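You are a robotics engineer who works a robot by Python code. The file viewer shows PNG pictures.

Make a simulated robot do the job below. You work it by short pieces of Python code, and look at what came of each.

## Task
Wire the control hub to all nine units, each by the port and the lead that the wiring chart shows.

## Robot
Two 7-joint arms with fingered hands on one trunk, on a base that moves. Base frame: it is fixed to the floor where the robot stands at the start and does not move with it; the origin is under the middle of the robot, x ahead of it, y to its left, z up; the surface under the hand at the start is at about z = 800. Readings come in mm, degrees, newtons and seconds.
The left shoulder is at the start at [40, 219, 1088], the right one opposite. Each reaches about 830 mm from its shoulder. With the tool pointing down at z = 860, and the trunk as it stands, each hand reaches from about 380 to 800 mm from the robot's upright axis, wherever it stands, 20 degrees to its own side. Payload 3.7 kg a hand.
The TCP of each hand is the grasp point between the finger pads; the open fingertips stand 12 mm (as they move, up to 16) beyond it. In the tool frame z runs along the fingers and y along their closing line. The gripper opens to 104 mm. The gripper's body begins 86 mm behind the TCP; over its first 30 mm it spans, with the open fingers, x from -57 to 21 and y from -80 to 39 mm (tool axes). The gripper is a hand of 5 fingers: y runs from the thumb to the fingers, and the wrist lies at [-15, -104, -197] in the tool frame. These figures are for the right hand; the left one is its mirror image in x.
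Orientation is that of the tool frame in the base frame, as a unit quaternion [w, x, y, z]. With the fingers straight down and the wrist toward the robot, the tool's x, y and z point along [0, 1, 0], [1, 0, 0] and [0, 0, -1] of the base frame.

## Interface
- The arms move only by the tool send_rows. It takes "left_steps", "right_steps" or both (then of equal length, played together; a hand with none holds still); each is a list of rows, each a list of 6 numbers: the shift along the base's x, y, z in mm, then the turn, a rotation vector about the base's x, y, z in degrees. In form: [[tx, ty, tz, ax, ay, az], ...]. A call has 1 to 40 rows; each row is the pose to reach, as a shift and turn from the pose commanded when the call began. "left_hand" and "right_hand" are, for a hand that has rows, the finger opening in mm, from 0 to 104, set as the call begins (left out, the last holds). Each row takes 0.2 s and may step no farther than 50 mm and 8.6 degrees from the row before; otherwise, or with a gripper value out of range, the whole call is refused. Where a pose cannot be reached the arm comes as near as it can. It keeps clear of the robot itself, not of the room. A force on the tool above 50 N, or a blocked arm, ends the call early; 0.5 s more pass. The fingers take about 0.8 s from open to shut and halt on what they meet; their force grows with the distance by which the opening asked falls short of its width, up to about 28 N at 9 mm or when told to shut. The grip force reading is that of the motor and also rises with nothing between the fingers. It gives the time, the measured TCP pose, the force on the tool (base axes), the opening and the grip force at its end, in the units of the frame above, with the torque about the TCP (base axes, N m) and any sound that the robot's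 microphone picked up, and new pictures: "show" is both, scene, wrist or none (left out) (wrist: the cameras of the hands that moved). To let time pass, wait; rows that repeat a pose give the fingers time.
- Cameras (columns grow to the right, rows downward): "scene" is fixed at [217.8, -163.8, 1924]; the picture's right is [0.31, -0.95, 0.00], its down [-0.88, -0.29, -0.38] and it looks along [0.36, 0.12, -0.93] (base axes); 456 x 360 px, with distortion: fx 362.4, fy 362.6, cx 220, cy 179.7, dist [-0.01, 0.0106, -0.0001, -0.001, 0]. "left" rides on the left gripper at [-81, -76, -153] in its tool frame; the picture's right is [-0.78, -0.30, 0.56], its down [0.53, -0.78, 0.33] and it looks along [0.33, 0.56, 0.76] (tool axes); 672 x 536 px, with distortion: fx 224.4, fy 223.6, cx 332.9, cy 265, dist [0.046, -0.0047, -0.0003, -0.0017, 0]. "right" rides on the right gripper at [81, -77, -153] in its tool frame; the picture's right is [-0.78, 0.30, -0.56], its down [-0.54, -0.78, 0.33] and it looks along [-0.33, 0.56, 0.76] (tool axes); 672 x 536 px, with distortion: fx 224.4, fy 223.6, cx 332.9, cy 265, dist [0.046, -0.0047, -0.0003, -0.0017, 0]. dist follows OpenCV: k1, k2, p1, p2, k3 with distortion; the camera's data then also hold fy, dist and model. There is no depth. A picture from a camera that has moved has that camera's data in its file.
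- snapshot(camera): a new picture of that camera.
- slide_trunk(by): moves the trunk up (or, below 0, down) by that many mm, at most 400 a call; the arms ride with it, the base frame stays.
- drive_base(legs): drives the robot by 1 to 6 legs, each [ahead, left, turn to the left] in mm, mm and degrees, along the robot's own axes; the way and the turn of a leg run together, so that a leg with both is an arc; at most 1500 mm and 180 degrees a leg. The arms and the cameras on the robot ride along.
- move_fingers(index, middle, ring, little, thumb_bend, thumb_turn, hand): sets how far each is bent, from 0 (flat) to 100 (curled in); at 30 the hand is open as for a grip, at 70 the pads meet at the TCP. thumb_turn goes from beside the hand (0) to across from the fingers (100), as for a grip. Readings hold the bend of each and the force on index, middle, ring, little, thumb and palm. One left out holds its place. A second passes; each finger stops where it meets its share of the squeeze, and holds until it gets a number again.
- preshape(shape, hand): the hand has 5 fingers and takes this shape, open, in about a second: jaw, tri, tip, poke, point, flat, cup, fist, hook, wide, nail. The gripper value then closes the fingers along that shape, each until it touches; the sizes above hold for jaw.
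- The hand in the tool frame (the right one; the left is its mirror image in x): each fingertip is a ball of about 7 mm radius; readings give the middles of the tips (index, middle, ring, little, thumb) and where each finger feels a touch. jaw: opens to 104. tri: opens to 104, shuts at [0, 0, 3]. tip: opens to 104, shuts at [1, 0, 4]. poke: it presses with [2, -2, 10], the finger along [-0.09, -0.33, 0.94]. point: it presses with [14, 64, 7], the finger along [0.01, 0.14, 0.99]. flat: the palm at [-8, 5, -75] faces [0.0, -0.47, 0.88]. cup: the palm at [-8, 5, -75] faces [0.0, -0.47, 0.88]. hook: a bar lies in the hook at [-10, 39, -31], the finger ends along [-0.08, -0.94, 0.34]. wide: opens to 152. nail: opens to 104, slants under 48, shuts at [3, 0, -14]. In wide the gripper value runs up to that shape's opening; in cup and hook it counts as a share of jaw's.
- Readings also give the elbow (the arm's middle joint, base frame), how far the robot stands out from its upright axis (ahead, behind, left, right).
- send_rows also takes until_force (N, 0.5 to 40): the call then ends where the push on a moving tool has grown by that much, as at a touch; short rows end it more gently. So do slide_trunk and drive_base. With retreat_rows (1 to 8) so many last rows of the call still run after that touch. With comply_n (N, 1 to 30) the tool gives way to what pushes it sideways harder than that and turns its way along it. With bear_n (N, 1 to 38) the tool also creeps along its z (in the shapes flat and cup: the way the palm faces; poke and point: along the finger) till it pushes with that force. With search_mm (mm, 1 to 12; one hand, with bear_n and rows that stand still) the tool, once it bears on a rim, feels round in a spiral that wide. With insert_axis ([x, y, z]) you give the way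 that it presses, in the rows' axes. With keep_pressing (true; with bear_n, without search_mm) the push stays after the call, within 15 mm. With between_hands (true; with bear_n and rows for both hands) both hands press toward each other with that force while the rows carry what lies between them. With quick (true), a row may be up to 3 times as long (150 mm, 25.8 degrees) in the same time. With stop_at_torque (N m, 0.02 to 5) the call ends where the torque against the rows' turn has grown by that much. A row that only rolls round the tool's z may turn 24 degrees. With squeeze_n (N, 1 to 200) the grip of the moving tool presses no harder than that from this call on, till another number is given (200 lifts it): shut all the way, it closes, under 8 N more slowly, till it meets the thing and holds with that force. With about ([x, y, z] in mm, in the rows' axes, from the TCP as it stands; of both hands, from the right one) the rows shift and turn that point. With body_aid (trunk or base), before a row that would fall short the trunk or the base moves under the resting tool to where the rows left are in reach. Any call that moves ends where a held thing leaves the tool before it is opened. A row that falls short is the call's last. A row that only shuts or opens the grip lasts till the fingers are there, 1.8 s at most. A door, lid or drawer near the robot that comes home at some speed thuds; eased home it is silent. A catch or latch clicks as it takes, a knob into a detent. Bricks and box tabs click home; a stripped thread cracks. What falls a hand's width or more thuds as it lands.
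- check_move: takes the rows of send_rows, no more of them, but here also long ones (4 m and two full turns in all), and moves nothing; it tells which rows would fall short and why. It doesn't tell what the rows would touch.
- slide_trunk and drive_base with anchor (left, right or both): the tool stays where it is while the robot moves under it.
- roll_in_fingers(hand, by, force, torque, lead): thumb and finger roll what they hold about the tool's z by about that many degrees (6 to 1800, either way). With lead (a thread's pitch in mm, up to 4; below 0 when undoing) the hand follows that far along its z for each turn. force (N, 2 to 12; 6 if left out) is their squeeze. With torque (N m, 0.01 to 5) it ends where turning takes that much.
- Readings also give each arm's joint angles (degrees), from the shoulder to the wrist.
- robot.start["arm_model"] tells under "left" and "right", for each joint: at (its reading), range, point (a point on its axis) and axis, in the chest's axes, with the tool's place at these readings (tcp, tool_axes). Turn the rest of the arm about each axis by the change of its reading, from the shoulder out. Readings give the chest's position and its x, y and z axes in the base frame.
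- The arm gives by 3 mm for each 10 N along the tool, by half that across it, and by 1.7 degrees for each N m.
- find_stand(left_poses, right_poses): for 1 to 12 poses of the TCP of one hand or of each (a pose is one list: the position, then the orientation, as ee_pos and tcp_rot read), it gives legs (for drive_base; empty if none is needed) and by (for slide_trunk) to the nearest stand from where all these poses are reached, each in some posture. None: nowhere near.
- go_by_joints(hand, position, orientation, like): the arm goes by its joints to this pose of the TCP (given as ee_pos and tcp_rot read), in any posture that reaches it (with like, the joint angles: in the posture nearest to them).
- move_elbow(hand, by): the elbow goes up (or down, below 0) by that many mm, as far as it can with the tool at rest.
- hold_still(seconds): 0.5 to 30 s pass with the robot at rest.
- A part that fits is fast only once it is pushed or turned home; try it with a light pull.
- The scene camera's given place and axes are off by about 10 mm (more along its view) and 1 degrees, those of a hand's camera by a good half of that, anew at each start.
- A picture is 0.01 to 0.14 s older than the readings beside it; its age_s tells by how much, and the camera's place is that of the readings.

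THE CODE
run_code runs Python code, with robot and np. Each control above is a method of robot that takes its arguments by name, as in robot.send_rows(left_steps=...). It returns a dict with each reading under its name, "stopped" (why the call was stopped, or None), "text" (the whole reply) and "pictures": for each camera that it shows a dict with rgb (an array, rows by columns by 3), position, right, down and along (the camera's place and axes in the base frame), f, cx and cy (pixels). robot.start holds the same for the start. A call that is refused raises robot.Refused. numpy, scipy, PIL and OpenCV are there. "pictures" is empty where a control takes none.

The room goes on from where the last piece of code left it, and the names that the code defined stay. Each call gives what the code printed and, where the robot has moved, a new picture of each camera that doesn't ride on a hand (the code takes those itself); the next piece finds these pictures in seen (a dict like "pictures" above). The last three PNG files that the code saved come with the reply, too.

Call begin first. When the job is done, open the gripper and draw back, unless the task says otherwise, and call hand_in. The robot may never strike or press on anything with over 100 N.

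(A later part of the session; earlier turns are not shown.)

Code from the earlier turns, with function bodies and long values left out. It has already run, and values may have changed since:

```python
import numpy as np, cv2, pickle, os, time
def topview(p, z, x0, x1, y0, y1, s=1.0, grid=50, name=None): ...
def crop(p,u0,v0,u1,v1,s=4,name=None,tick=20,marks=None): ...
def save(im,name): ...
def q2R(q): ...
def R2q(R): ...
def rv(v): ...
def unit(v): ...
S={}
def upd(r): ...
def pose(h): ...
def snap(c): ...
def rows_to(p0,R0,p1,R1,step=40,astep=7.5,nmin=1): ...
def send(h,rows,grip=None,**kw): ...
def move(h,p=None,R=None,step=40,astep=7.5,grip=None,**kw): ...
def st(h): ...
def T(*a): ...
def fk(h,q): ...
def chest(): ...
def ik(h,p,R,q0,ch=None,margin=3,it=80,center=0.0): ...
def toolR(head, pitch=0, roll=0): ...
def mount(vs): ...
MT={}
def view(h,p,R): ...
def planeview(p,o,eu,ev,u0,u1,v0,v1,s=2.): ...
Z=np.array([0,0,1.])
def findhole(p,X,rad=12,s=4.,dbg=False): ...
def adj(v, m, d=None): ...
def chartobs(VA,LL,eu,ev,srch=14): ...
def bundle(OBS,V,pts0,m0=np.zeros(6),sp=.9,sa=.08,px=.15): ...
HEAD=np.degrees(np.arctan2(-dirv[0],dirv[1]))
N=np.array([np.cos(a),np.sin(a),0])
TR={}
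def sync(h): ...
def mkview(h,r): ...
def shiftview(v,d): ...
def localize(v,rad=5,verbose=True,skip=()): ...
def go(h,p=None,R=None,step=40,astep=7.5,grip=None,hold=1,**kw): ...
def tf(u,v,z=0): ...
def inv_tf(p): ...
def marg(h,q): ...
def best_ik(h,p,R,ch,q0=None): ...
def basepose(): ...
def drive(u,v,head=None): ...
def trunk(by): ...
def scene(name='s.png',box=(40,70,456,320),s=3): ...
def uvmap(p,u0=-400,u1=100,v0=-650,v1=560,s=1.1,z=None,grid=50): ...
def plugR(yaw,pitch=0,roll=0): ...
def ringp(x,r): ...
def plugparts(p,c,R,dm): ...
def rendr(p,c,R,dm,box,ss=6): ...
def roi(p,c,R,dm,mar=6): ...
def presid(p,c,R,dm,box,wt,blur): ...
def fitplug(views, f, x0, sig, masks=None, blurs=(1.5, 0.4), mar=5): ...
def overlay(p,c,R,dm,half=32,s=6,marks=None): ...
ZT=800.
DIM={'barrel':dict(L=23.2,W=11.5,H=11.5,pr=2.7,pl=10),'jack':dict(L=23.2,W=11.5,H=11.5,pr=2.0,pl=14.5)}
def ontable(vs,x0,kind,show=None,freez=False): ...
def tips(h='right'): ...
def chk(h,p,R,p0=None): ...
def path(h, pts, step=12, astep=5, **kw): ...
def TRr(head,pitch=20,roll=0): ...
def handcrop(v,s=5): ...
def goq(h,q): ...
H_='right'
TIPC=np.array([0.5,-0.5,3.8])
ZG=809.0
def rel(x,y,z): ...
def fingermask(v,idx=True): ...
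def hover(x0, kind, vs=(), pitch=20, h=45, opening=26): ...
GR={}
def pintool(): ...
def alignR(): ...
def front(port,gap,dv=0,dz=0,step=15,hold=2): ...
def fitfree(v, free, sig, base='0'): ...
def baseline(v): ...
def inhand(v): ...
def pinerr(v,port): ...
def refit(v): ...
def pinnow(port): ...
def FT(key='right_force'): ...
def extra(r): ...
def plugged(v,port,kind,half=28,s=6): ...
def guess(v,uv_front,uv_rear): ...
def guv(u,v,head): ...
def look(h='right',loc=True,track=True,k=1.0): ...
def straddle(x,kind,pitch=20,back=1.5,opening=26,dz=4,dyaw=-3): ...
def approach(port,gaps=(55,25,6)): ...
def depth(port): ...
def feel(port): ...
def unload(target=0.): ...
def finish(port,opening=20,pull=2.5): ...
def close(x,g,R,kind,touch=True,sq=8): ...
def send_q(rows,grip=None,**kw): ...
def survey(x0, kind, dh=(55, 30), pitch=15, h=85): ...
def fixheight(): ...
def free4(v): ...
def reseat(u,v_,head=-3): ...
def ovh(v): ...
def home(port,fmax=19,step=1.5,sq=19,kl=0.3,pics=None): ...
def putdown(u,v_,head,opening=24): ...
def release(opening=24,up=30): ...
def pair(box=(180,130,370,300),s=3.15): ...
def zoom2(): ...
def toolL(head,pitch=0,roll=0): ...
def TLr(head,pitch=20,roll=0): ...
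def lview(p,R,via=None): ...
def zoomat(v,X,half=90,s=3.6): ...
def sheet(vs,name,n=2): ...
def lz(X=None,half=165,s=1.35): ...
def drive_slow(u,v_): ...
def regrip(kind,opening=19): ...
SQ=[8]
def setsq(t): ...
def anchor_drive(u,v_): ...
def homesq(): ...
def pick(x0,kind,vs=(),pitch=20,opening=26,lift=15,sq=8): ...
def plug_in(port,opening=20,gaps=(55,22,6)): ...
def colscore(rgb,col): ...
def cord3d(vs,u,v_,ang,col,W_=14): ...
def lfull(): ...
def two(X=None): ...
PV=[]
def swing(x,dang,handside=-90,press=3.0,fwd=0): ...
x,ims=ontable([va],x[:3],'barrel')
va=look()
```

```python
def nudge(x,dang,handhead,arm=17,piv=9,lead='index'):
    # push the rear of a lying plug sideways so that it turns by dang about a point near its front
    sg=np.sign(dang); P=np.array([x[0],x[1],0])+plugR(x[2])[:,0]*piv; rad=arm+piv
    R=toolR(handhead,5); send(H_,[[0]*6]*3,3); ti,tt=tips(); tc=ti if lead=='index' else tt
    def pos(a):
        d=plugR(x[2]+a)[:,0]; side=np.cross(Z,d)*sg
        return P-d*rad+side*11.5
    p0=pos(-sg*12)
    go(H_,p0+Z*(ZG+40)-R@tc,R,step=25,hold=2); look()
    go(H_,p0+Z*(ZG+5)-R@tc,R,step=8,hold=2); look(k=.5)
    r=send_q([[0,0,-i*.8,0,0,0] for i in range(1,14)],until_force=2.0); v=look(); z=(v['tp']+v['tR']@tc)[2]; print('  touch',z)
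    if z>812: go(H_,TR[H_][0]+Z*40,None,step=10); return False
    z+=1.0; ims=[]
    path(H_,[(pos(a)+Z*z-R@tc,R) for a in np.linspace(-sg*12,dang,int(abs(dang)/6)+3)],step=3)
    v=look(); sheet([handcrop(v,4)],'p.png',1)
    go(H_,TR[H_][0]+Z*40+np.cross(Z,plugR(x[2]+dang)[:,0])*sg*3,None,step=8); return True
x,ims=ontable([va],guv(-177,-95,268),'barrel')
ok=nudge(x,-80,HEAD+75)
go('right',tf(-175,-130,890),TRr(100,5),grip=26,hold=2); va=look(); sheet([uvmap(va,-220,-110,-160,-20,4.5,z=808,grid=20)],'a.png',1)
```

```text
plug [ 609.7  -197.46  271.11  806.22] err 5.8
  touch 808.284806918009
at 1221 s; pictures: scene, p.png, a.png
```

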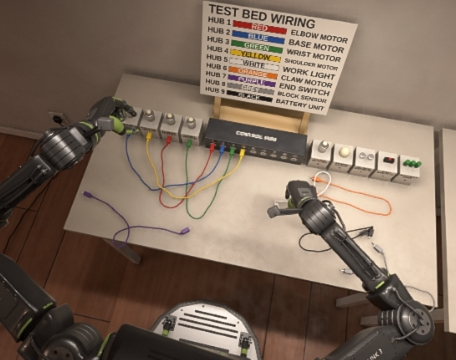

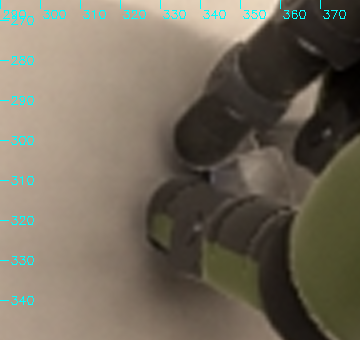

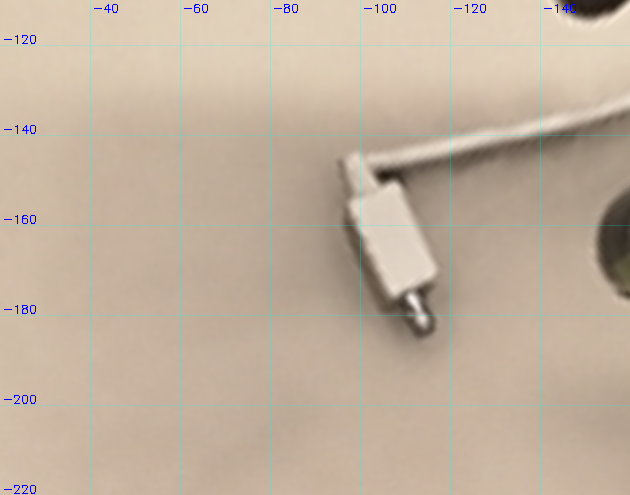

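```python
x,ims=ontable([va],guv(-164,-107,202),'barrel')
anchor_drive(-630,0)
print(best_ik('right',[x[0],x[1],812],toolR(x[2]-3,20),chest(),S['right_joint angles'])[:2])
go('right',tf(-150,-100,900),TRr(150,15)); vb=look()
ok=pick(x[:3],'barrel',[va,vb],sq=12,opening=24); print(ok); st('right')
if ok:
    path('right',[(tf(-170,-130,930),TRr(150,35)),(tf(-160,-170,1100),TRr(90,65))],step=10)
    ims=[crop(scene(None),230,130,400,300,3.8,tick=0)]
    path('right',[(tf(-170,-210,1300),TRr(60,85)),(tf(-180,-220,1410),TRr(50,90))],step=9)
    ims.append(crop(scene(None),230,130,400,300,3.8,tick=0)); sheet(ims,'a.png',2); st('right')
```

```text
plug [ 623.59 -208.48  209.39  806.03] err 6.5
  base None [-630.19   -1.13    0.  ] hand [-175.34 -131.36  890.6 ]
(np.float64(21.665348500636654), array([ 70.13,  21.39, -76.44,  56.48, 111.82, -93.33, -70.74]))
  plug [ 623.59 -208.6   209.98  806.09] err 7.6
  straddle: plug moved by [-0.3 -0.7] err 7.8 hand off [-0.7  -0.72  1.22] ff [0.1, 0.0, 0.0, 0.0, 0.1, 0.0]
  touch z 809.6 ff [0.1, 0.0, 0.0, 0.0, 0.2, 0.1]
  closed w 9.7 ff [10.8, 0.1, 0.1, 0.0, 10.7, 0.0] plug [ 623.8  -207.76  214.1 ] in tool [1.05 0.29 7.67] [ 0.93 -0.13  0.34] err 8.0 tips (array([ 1. , 11.1,  4.4]), array([ -0.5, -11.8,   2.7]))
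  height fix 0.4
  squeeze asked 12 got 10.7 10.8
  baseline [-0.11 -0.33 -1.05] 6.9 c [1.19 0.48 7.24] axis [ 0.93 -0.11  0.34] off-normal deg -1.3 -2.6
True
right t 1235.8 pos [625.3, -207.1, 828.8] q [-0.169, -0.228, 0.958, -0.039] F [1.0, 0.3, -1.0] w 9.7 gf 11.8 ff [10.7, 0.0, 0.0, 0.0, 10.8, 0.0] J [68.8, 21.0, -70.2, 57.6, 107.8, -97.0, -68.6]
right t 1250.7 pos [621.0, -323.9, 1410.3] q [-0.336, 0.621, 0.337, 0.623] F [-0.6, 0.6, -0.8] w 9.7 gf 11.8 ff [10.7, 0.0, 0.0, 0.0, 10.6, 0.0] J [106.9, 63.0, -45.4, 117.4, 64.9, -71.1, 132.4]
at 1252 s; pictures: scene, p.png, a.png
```

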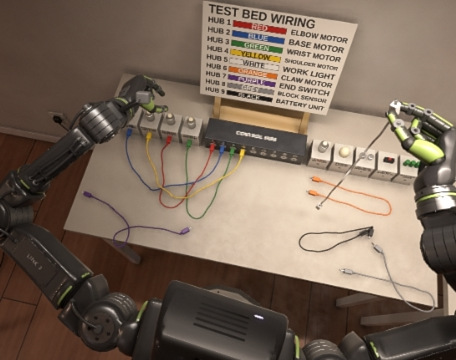

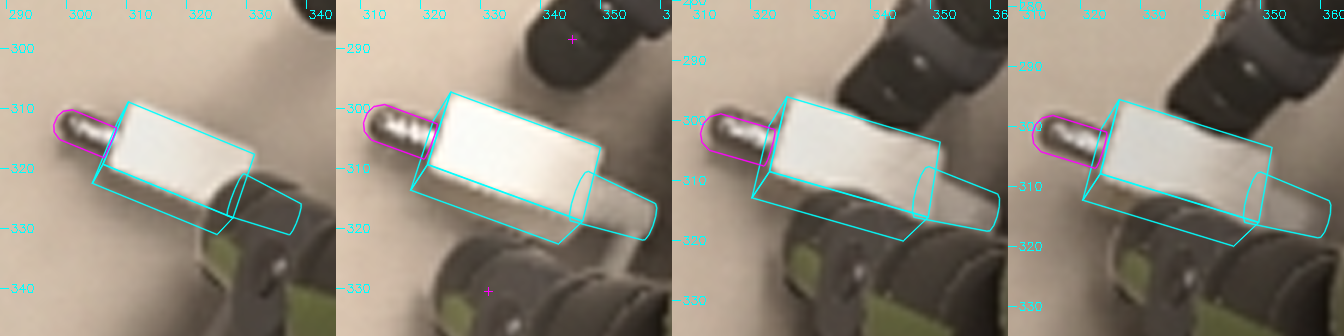

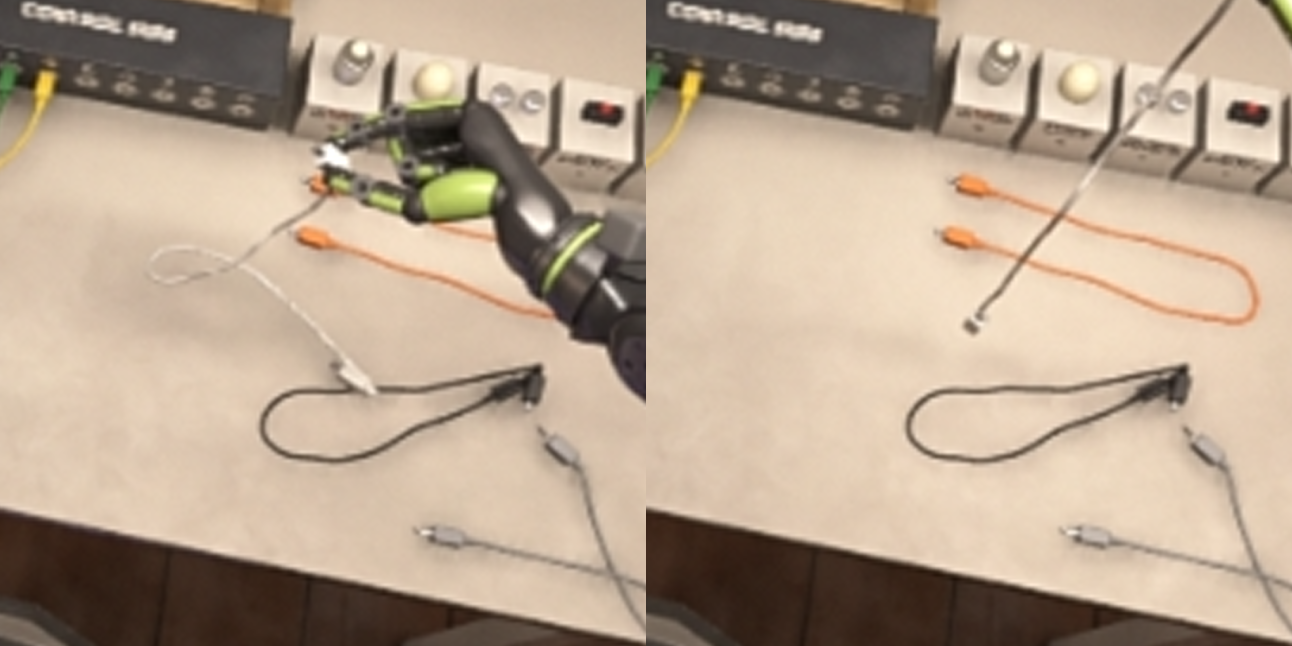

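```python
anchor_drive(-750,60)
print(chk('right',tf(-275,45,1400),TRr(70,85)))
ok=path('right',[(tf(-275,45,1400),TRr(70,85))],step=6); upd(robot.hold_still(seconds=2))
ok=path('right',[(tf(-275,45,1362),None),(tf(-275,-20,1330),None),(tf(-260,-100,1250),TRr(55,75))],step=6)
ims=[crop(scene(None),190,130,400,300,3.1,tick=0)]
ok=path('right',[(tf(-215,-190,1120),TRr(20,55)),(tf(-160,-265,980),TRr(-5,35)),(tf(-110,-285,880),TRr(-10,22))],step=9)
anchor_drive(-655,60)
ims.append(crop(scene(None),190,130,400,300,3.1,tick=0)); sheet(ims,'b.png',2); st('right')
setsq(8); front('light',65,step=10); v=look(); sheet([ovh(GR['vb']),ovh(v),v],'a.png',3)
```

```text
base None [-750.59   61.16    0.  ] hand [-184.   -220.25 1409.6 ]
every row is in reach
  base None [-654.58   62.86    0.  ] hand [-110.25 -281.22  878.7 ]
right t 1292.5 pos [697.5, -375.6, 878.7] q [0.005, 0.981, -0.03, 0.189] F [0.8, 0.1, -0.6] w 9.7 gf 11.9 ff [10.7, 0.0, 0.0, 0.1, 10.7, 0.1] J [73.8, 45.0, -79.1, 95.0, 41.0, -110.8, 148.4]
  squeeze asked 8.971962616822431 got 8.0 8.0
at 1296 s; pictures: scene, b.png
```

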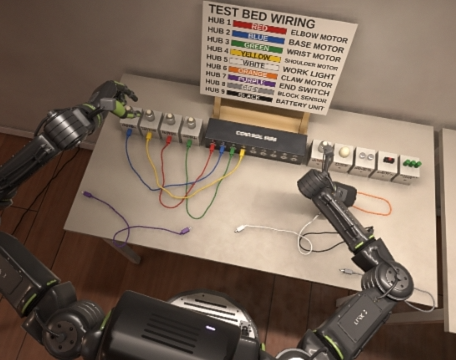

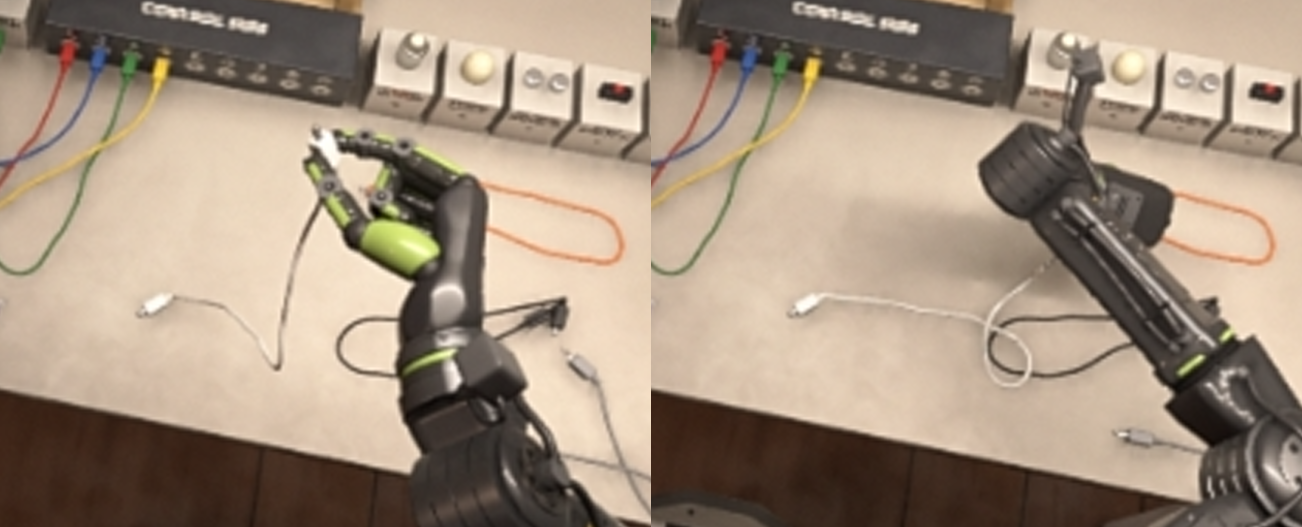

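```python
st('right'); v=look(); sheet([ovh(GR['vb']),ovh(v)],'c.png',2); print(pinerr(v,'light'), os.path.getmtime('a.png')-time.time())
```

```text
right t 1295.8 pos [718.1, -376.3, 843.1] q [-0.002, 0.985, 0.002, 0.174] F [0.0, -0.3, -0.3] w 9.2 gf 8.8 ff [8.0, 0.1, 0.0, 0.0, 8.1, 0.0] J [71.5, 42.6, -80.4, 87.7, 38.7, -103.7, 143.5]
[-64.97   0.11   0.91] -12.90552306175232
at 1296 s; pictures: c.png
```

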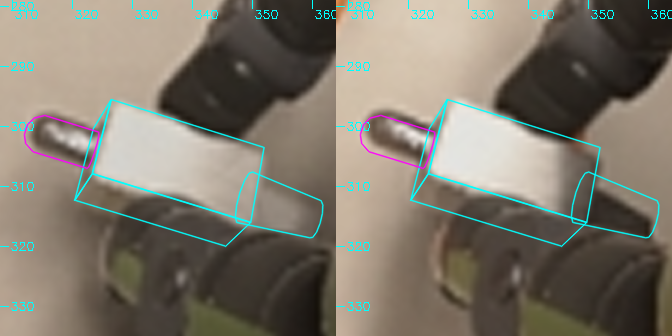

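```python
va=plug_in('light')
if va is not None:
    go('right',tf(-220,-150,960),TRr(95,5)); vb=look(); save(uvmap(vb,-400,20,-400,120,1.4),'b.png')
```

```text
squeeze asked 8.971962616822431 got 8.0 8.1
  refit [ 5.33 -0.32 -1.46] 17.5
  gap 55 pin [-49.29  -2.16  -1.1 ] F [0.27 0.07 0.  ]
  refit [  7.07  -2.85 -11.01] 10.3
  gap 22 pin [-20.68  -5.76   0.61] F [ 0.21 -0.34 -0.2 ]
  gap 6 pin [-6.66  0.08 -0.55] F [ 0.19 -0.16  0.19]
  axis in tool [0.94 0.08 0.34] (array([ 1. , 11.1,  4.4]), array([ -0.7, -12.5,   2.1]))
  stopped: stopped in row 16 (right hand): the force on the tool changed by as much as was asked; the commanded pose now lies on the row's line, as far along as the tool got
  felt [ 8.8  -1.63 -0.22] [-2.5   0.18  0.2 ] []
  home 8.5:3.9(-0.7,0.4|-3.5) 8.7:6.6(-1.0,1.0|-3.5) 9.6:9.4(-1.6,0.9|-3.5) 10.2:11.6(-1.9,1.9|-3.5) 10.8:16.1(-1.6,3.0|-2.1) 18.3:9.2(-1.5,1.2|-9.4) | lat [4.68 0.99]
at 1311 s; pictures: scene, h.png, a.png
```

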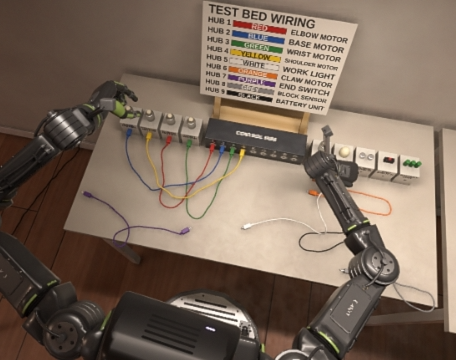

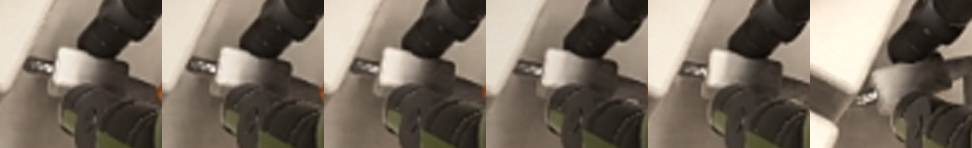

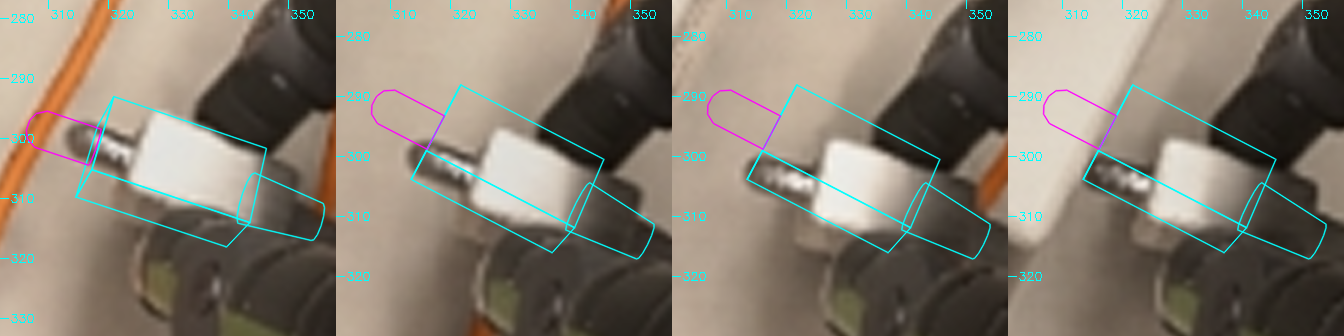

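```python
import inspect
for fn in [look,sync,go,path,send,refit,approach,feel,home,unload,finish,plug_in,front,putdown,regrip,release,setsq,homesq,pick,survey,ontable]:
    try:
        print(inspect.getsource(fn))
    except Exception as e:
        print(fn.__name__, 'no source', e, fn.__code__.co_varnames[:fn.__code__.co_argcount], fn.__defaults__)
print(st('right'))
print(GR.keys())
```

```text
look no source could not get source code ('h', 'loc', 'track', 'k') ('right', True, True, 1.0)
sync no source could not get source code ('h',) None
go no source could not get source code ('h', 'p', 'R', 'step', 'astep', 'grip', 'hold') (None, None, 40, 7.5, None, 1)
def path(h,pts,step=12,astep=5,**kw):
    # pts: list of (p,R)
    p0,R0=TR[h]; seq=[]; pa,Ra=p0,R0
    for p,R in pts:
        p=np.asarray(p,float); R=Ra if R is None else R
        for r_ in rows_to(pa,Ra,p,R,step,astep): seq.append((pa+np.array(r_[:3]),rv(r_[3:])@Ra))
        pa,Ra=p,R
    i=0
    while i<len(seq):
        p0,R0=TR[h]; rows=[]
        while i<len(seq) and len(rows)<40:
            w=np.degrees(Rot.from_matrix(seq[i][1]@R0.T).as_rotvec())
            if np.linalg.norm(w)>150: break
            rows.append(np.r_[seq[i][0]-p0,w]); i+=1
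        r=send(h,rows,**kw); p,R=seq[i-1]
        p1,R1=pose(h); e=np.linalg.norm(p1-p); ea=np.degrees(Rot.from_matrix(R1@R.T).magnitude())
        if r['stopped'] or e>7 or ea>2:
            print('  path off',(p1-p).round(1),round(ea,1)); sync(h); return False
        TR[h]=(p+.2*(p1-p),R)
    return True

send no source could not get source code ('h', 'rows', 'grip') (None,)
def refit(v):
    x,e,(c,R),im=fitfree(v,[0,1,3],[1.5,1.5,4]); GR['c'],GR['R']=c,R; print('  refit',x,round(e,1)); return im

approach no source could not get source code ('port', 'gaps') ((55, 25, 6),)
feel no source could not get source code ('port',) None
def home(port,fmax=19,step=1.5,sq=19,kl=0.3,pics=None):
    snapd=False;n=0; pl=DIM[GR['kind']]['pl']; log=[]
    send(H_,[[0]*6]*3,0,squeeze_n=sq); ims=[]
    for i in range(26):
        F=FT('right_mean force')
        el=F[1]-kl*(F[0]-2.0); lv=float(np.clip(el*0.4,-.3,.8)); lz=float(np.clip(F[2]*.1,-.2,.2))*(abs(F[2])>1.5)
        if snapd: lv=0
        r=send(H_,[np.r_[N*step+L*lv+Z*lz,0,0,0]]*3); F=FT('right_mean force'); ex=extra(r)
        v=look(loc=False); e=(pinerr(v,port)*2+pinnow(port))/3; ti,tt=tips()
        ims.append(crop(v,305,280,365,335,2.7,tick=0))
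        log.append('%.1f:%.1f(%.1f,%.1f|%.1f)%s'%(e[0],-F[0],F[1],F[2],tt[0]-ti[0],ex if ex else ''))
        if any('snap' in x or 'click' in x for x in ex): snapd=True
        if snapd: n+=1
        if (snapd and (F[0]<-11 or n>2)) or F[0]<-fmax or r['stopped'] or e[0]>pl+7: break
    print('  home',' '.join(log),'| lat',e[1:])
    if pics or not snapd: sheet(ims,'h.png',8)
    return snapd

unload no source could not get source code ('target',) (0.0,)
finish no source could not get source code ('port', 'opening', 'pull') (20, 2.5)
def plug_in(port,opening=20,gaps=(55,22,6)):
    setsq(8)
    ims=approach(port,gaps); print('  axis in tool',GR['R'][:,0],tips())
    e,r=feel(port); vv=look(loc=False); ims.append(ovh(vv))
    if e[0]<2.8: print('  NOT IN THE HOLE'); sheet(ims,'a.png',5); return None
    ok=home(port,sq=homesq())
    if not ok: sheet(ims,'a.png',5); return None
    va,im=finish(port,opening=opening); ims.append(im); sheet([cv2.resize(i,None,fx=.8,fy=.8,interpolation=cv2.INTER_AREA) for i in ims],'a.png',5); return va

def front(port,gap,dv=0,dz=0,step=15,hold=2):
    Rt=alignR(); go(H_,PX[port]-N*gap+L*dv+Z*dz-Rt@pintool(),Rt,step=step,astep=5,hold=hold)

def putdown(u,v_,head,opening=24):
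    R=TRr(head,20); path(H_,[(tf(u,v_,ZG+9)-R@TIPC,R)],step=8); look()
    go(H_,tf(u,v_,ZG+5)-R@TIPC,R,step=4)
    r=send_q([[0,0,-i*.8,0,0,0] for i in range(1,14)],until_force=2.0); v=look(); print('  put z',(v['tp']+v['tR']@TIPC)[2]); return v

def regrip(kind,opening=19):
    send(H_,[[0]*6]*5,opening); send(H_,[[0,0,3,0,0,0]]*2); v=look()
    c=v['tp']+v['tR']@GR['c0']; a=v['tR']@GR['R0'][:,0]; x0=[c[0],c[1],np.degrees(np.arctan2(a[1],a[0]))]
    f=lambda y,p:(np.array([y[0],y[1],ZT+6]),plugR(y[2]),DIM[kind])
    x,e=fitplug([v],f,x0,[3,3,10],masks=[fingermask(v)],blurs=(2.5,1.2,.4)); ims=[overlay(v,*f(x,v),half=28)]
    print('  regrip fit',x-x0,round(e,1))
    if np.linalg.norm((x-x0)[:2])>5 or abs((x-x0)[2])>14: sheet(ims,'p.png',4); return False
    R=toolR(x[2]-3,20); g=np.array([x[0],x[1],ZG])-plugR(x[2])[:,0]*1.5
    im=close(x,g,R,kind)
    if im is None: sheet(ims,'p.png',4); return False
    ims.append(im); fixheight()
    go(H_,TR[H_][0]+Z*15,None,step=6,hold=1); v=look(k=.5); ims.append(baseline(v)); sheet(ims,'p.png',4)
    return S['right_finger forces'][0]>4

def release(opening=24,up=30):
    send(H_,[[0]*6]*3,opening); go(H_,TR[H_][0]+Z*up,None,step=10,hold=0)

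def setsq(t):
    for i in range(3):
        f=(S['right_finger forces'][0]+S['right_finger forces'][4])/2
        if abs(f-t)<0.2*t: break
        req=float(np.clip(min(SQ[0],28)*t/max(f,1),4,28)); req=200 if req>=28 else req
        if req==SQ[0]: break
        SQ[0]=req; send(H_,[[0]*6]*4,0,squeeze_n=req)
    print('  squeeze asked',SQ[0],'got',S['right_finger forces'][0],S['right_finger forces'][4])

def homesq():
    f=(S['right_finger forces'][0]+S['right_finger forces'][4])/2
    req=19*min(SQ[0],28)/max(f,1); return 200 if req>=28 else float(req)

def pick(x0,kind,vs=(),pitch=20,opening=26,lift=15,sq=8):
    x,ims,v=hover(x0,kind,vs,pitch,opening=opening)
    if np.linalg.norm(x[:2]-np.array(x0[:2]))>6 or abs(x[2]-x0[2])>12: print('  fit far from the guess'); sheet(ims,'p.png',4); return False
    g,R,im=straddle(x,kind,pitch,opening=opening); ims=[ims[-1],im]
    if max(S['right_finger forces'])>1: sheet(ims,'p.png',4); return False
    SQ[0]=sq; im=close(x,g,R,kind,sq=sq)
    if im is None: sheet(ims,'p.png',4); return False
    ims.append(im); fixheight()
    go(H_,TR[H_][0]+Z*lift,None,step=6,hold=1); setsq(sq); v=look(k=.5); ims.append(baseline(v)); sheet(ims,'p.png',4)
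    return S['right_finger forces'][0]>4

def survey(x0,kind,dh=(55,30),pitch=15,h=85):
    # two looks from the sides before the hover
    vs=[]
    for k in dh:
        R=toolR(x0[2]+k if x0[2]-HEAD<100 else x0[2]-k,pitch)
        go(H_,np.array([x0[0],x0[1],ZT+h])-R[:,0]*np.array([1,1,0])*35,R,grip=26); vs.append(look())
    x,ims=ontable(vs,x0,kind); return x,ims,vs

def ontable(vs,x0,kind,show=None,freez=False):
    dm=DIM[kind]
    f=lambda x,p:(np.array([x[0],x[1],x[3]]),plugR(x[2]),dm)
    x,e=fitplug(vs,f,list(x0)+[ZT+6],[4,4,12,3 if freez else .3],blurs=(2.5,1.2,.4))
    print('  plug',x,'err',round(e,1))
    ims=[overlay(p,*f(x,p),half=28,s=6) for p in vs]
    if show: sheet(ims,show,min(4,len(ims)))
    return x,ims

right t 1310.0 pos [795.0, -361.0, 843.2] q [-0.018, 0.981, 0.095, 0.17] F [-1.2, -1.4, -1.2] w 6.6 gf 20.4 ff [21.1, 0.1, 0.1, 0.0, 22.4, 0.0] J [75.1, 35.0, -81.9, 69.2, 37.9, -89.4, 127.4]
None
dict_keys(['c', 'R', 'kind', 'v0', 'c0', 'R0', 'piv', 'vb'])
at 1311 s; pictures: none, as the robot has not moved
```

```python
v=look(); sync('right')
im0=crop(v,250,230,420,380,4,tick=0)
go(H_,TR[H_][0]-N*30,None,step=5,hold=2)
v=look(); st('right'); print(tips())
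im1=crop(v,250,230,420,380,4,tick=0)
sheet([im0,im1],'a.png',2)
save(v['rgb'],'b.png')
```

```text
right t 1312.7 pos [764.6, -365.9, 844.4] q [-0.014, 0.98, 0.095, 0.173] F [-0.2, 0.2, -0.2] w 6.5 gf 20.7 ff [20.3, 0.0, 0.0, 0.0, 20.3, 0.0] J [73.6, 39.7, -81.4, 79.5, 37.0, -93.3, 131.3]
(array([ 2. , 11.3,  3.9]), array([  3. , -11.6,   3.4]))
at 1313 s; pictures: scene, a.png, b.png
```

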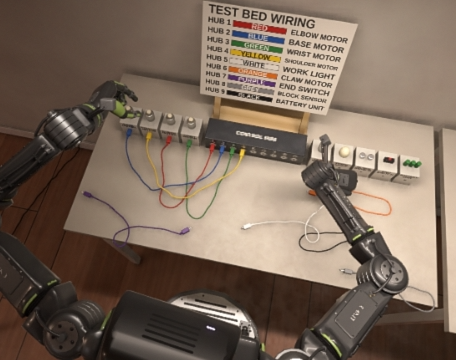

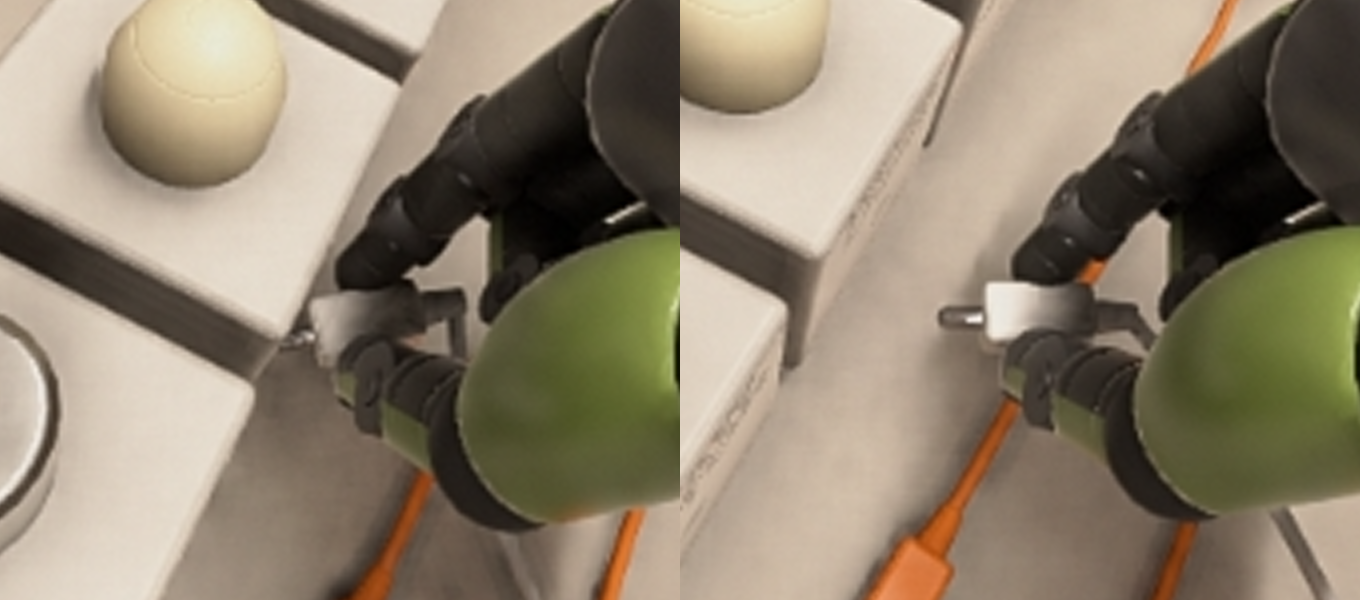

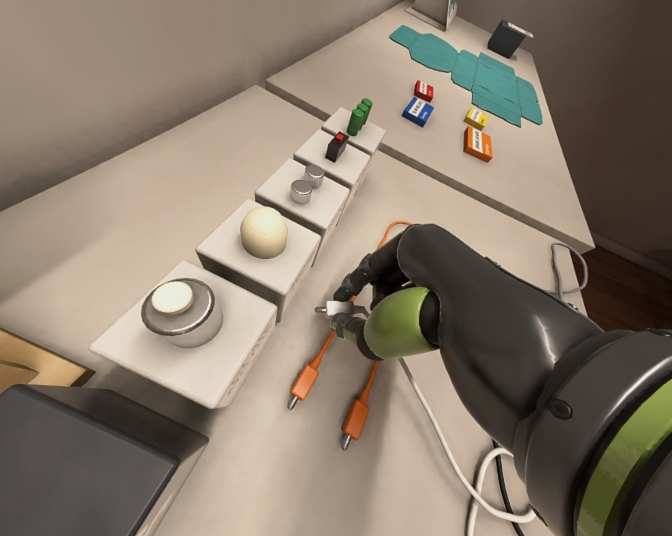

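```python
print(GR['c'],GR['c0']); print(GR['R'].round(3)); print(GR['R0'].round(3)); print(DIM)
GR['c'],GR['R']=GR['c0'].copy(),GR['R0'].copy()
a=ovh(v); b=ovh(GR['vb']) if isinstance(GR['vb'],dict) else a
sheet([a,b,crop(v,300,275,380,345,6,tick=0),crop(GR['vb'],300,275,380,345,6,tick=0)],'a.png',4)
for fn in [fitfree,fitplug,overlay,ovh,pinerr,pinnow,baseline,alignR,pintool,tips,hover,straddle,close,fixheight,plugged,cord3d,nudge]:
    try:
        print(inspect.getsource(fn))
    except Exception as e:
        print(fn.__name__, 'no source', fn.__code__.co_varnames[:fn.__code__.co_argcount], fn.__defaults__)
```

```text
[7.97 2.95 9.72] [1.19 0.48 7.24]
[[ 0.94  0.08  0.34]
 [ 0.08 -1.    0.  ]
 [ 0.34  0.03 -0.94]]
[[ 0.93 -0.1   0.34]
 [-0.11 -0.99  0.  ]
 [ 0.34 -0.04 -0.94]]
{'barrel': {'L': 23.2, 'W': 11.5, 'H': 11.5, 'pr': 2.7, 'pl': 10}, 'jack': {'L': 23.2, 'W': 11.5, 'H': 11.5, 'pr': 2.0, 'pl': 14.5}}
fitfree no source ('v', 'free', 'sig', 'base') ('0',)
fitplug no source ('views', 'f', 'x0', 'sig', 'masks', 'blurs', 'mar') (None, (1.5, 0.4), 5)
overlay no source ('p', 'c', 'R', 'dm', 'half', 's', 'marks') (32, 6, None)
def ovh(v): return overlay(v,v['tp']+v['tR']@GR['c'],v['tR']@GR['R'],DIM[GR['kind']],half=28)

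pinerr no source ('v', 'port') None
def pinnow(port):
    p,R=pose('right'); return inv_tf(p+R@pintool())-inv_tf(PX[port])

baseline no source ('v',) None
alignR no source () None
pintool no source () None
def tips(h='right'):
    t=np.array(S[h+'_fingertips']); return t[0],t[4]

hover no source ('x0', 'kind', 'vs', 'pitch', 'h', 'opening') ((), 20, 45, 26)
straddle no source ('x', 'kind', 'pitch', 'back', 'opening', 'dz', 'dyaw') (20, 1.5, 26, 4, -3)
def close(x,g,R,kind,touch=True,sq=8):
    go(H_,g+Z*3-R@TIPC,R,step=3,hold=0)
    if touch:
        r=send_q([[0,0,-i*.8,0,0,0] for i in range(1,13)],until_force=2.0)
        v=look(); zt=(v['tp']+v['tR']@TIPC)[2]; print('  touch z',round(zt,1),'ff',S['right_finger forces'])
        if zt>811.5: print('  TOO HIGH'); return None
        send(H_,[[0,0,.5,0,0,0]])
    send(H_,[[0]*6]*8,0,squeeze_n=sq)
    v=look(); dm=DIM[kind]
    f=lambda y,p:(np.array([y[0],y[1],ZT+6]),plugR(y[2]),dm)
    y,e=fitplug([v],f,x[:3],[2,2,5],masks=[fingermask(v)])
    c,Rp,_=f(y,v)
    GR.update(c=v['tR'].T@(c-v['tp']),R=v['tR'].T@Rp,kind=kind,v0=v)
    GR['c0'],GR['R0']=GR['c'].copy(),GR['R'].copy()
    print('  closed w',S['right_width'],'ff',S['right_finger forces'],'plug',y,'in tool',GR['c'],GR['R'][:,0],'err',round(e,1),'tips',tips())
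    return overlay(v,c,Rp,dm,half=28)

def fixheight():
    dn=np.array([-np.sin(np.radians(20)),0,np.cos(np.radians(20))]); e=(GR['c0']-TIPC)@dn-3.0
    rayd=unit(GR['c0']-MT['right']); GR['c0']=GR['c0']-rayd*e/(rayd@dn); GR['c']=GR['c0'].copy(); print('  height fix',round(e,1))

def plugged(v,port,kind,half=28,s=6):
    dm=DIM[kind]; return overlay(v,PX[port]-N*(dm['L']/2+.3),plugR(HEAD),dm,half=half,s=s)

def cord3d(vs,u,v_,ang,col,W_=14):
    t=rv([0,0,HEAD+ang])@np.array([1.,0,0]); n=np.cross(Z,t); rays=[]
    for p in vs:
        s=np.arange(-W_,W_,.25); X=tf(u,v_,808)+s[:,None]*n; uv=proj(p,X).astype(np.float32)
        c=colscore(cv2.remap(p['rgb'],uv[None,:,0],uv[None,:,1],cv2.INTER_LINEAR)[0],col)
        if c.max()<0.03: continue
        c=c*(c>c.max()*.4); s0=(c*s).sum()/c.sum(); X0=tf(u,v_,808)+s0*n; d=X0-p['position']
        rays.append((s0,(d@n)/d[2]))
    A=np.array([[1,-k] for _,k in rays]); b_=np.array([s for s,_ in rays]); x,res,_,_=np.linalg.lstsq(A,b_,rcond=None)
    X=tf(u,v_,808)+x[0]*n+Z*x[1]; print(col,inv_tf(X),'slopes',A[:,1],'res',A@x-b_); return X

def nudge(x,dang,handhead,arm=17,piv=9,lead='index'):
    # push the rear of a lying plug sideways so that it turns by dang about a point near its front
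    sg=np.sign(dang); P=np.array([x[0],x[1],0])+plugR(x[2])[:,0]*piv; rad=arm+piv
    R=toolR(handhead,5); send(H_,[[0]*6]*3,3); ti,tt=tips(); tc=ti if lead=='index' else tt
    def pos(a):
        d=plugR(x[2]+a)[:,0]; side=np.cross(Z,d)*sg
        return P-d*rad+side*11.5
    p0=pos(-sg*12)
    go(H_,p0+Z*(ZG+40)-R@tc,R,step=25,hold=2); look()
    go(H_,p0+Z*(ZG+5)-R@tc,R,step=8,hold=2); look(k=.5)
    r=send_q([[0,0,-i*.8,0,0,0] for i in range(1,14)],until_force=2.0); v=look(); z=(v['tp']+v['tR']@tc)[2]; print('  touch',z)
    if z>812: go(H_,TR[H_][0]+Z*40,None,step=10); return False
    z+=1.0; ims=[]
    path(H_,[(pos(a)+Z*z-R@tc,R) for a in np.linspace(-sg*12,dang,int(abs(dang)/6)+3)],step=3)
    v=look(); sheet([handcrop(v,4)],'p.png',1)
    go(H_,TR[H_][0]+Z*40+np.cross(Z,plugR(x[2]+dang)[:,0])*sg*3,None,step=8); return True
at 1313 s; pictures: a.png
```

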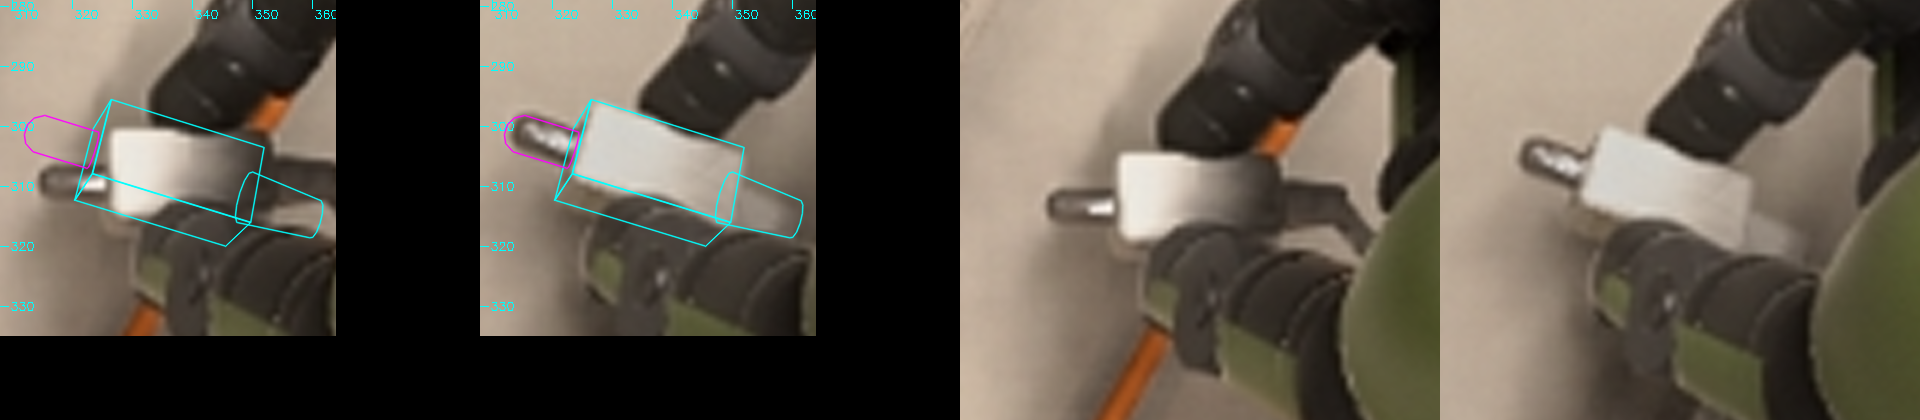

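```python
SQ[0]=19; setsq(8)
go(H_,TR[H_][0]+Z*25-N*15,None,step=8,hold=0)
R=TRr(-12,20)
path(H_,[(tf(-105,-140,860),R)],step=10)
v=putdown(-105,-140,-12)
send(H_,[[0]*6]*5,22); send(H_,[[0,0,3,0,0,0]]*2); v1=look()
go(H_,TR[H_][0]+Z*45,None,step=10,hold=1); v2=look()
sheet([handcrop(v,4),handcrop(v1,4),handcrop(v2,4)],'a.png',3); save(v2['rgb'],'b.png')
```

```text
squeeze asked 7.487684729064039 got 7.5 7.5
  put z 809.1329365876709
at 1328 s; pictures: scene, a.png, b.png
```

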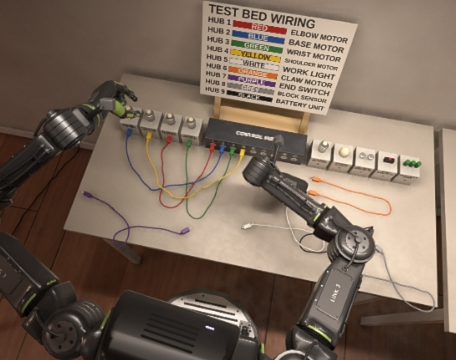

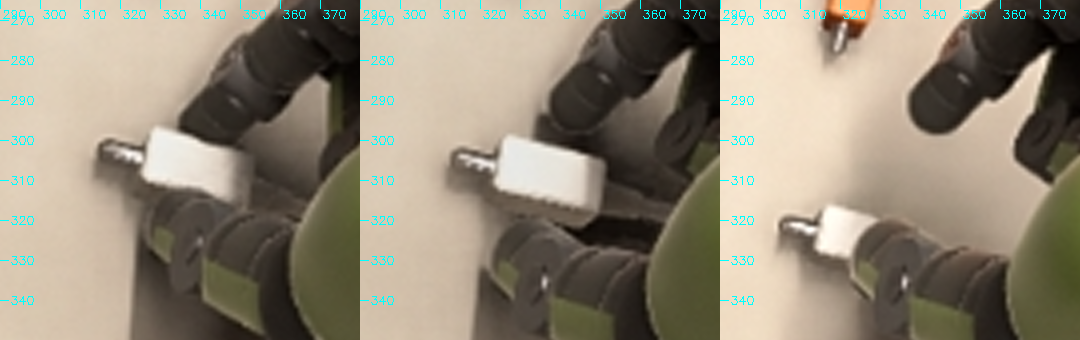

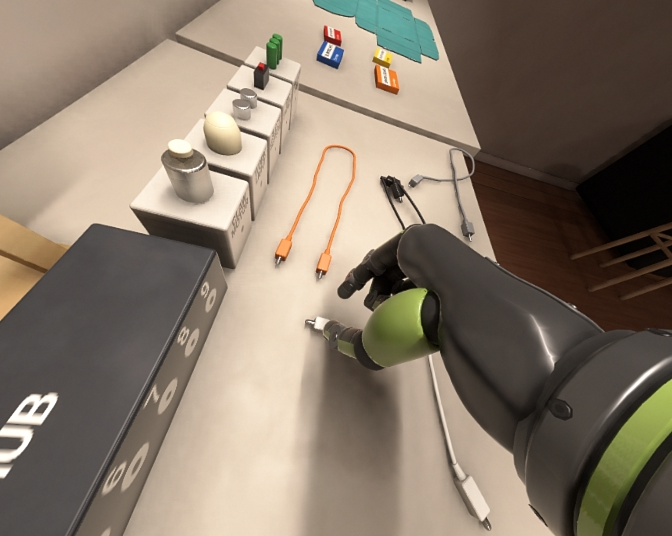

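```python
RLIM=[2.5,2.5,8]
def refit(v):
    x,e,(c,R),im=fitfree(v,[0,1,3],[1.2,1.2,3.5])
    xx=np.array(x); big=xx[[0,1,3]] if len(xx)>3 else xx
    if np.all(np.abs(big)<RLIM): GR['c'],GR['R']=c,R; print('  refit',x,round(e,1)); return im
    print('  refit REJECTED',x,round(e,1)); return ovh(v)
x,ims,vs=survey(guv(-105,-140,-14),'barrel',dh=(55,30))
sheet(ims,'a.png',2)
ok=pick(x[:3],'barrel',vs); print(ok)
```

```text
plug [ 687.8  -234.77    5.1   806.18] err 5.3
  plug [ 688.09 -234.97    4.98  805.45] err 5.9
  straddle: plug moved by [ 2.02 -0.69] err 10.2 hand off [ 1.88 -1.52  1.44] ff [0.0, 0.1, 0.1, 0.1, 0.1, 0.0]
  touch z 809.3 ff [0.0, 0.0, 0.0, 0.0, 1.6, 0.0]
  closed w 9.9 ff [3.5, 0.1, 0.1, 0.0, 3.6, 0.0] plug [ 691.75 -236.28    7.06] in tool [ 1.71 -0.61  7.66] [ 0.93 -0.09  0.35] err 10.9 tips (array([ 0.3, 10.8,  4.2]), array([ -0.3, -12.8,   3. ]))
  height fix 0.2
  squeeze asked 18.285714285714285 got 8.1 8.1
  baseline [ 1.9  -1.31 -1.8 ] 9.9 c [3.69 0.5  8.17] axis [ 0.94 -0.06  0.35] off-normal deg -4.7 -3.2
True
at 1343 s; pictures: scene, a.png, p.png
```

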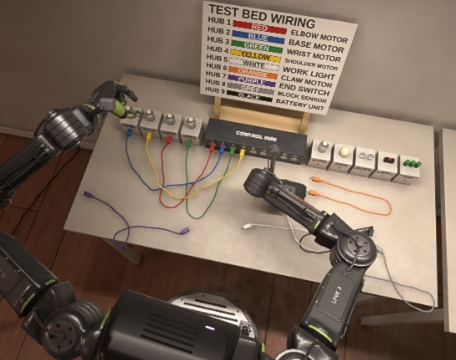

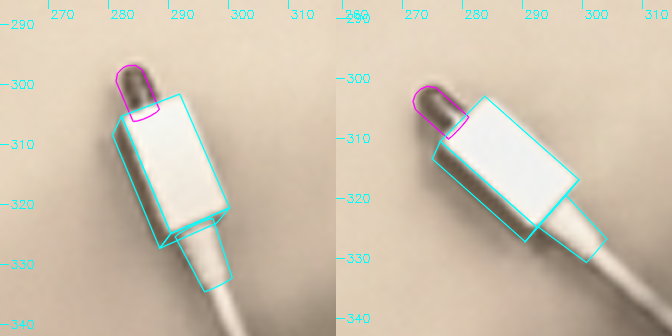

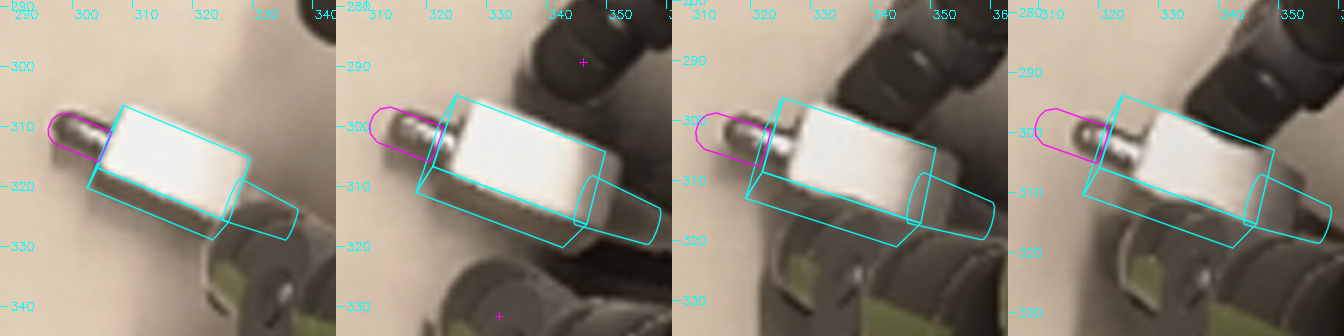

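```python
v=look()
m=fingermask(v); print(m.shape,m.dtype,m.min(),m.max(),m.mean())
print(TIPC,MT)
import dis
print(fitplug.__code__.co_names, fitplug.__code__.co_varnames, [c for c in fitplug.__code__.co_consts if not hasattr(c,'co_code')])
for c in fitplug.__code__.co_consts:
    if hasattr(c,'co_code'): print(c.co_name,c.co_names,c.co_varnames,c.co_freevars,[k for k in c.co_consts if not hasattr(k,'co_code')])
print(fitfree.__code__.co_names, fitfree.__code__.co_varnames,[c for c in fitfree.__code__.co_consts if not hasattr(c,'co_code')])
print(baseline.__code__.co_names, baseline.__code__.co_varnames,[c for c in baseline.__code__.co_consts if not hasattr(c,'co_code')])
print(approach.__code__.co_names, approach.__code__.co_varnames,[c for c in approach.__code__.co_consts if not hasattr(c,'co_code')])
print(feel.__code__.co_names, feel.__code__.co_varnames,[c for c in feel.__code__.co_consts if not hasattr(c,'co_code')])
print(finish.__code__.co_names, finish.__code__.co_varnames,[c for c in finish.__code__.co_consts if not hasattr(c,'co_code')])
mm=(m>0).astype(np.uint8)*255
sheet([crop(v,305,280,365,335,10,tick=5), cv2.resize(np.dstack([mm[280:335,305:365]]*3),None,fx=10,fy=10,interpolation=cv2.INTER_NEAREST)],'a.png',2)
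```

```text
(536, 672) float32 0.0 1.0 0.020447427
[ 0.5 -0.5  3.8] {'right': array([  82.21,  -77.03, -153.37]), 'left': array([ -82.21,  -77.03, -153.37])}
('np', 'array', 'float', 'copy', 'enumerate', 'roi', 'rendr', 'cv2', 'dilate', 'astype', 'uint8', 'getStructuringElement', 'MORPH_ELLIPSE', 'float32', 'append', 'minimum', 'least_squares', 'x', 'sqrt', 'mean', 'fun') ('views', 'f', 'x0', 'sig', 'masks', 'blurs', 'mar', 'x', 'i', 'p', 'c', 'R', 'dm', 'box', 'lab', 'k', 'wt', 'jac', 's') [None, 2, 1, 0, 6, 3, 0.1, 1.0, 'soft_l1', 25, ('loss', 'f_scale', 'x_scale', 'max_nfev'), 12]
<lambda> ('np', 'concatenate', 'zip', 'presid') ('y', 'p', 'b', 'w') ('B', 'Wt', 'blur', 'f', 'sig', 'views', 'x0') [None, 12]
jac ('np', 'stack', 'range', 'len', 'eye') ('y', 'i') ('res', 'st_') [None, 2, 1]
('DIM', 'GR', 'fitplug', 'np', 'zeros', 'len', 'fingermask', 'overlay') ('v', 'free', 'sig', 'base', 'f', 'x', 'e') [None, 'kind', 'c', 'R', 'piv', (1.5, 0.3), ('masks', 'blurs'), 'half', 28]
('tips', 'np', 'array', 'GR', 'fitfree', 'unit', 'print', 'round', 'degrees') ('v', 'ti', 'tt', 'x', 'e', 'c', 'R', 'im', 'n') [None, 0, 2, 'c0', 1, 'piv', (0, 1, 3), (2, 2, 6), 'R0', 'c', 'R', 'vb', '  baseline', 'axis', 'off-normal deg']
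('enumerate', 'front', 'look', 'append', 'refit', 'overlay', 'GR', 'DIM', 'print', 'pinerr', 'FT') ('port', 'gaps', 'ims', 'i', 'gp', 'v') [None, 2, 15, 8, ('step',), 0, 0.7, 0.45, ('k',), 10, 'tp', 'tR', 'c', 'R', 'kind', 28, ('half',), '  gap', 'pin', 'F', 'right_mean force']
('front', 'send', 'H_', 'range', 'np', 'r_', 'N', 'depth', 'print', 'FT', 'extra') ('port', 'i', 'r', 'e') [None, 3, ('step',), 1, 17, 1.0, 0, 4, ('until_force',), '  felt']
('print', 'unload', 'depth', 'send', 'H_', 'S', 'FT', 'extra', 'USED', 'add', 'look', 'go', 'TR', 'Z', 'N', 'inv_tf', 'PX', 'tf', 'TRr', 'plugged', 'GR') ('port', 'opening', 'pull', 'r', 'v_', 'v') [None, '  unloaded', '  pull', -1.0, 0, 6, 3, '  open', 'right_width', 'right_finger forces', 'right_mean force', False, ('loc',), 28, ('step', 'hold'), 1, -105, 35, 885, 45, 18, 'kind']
at 1343 s; pictures: a.png
```

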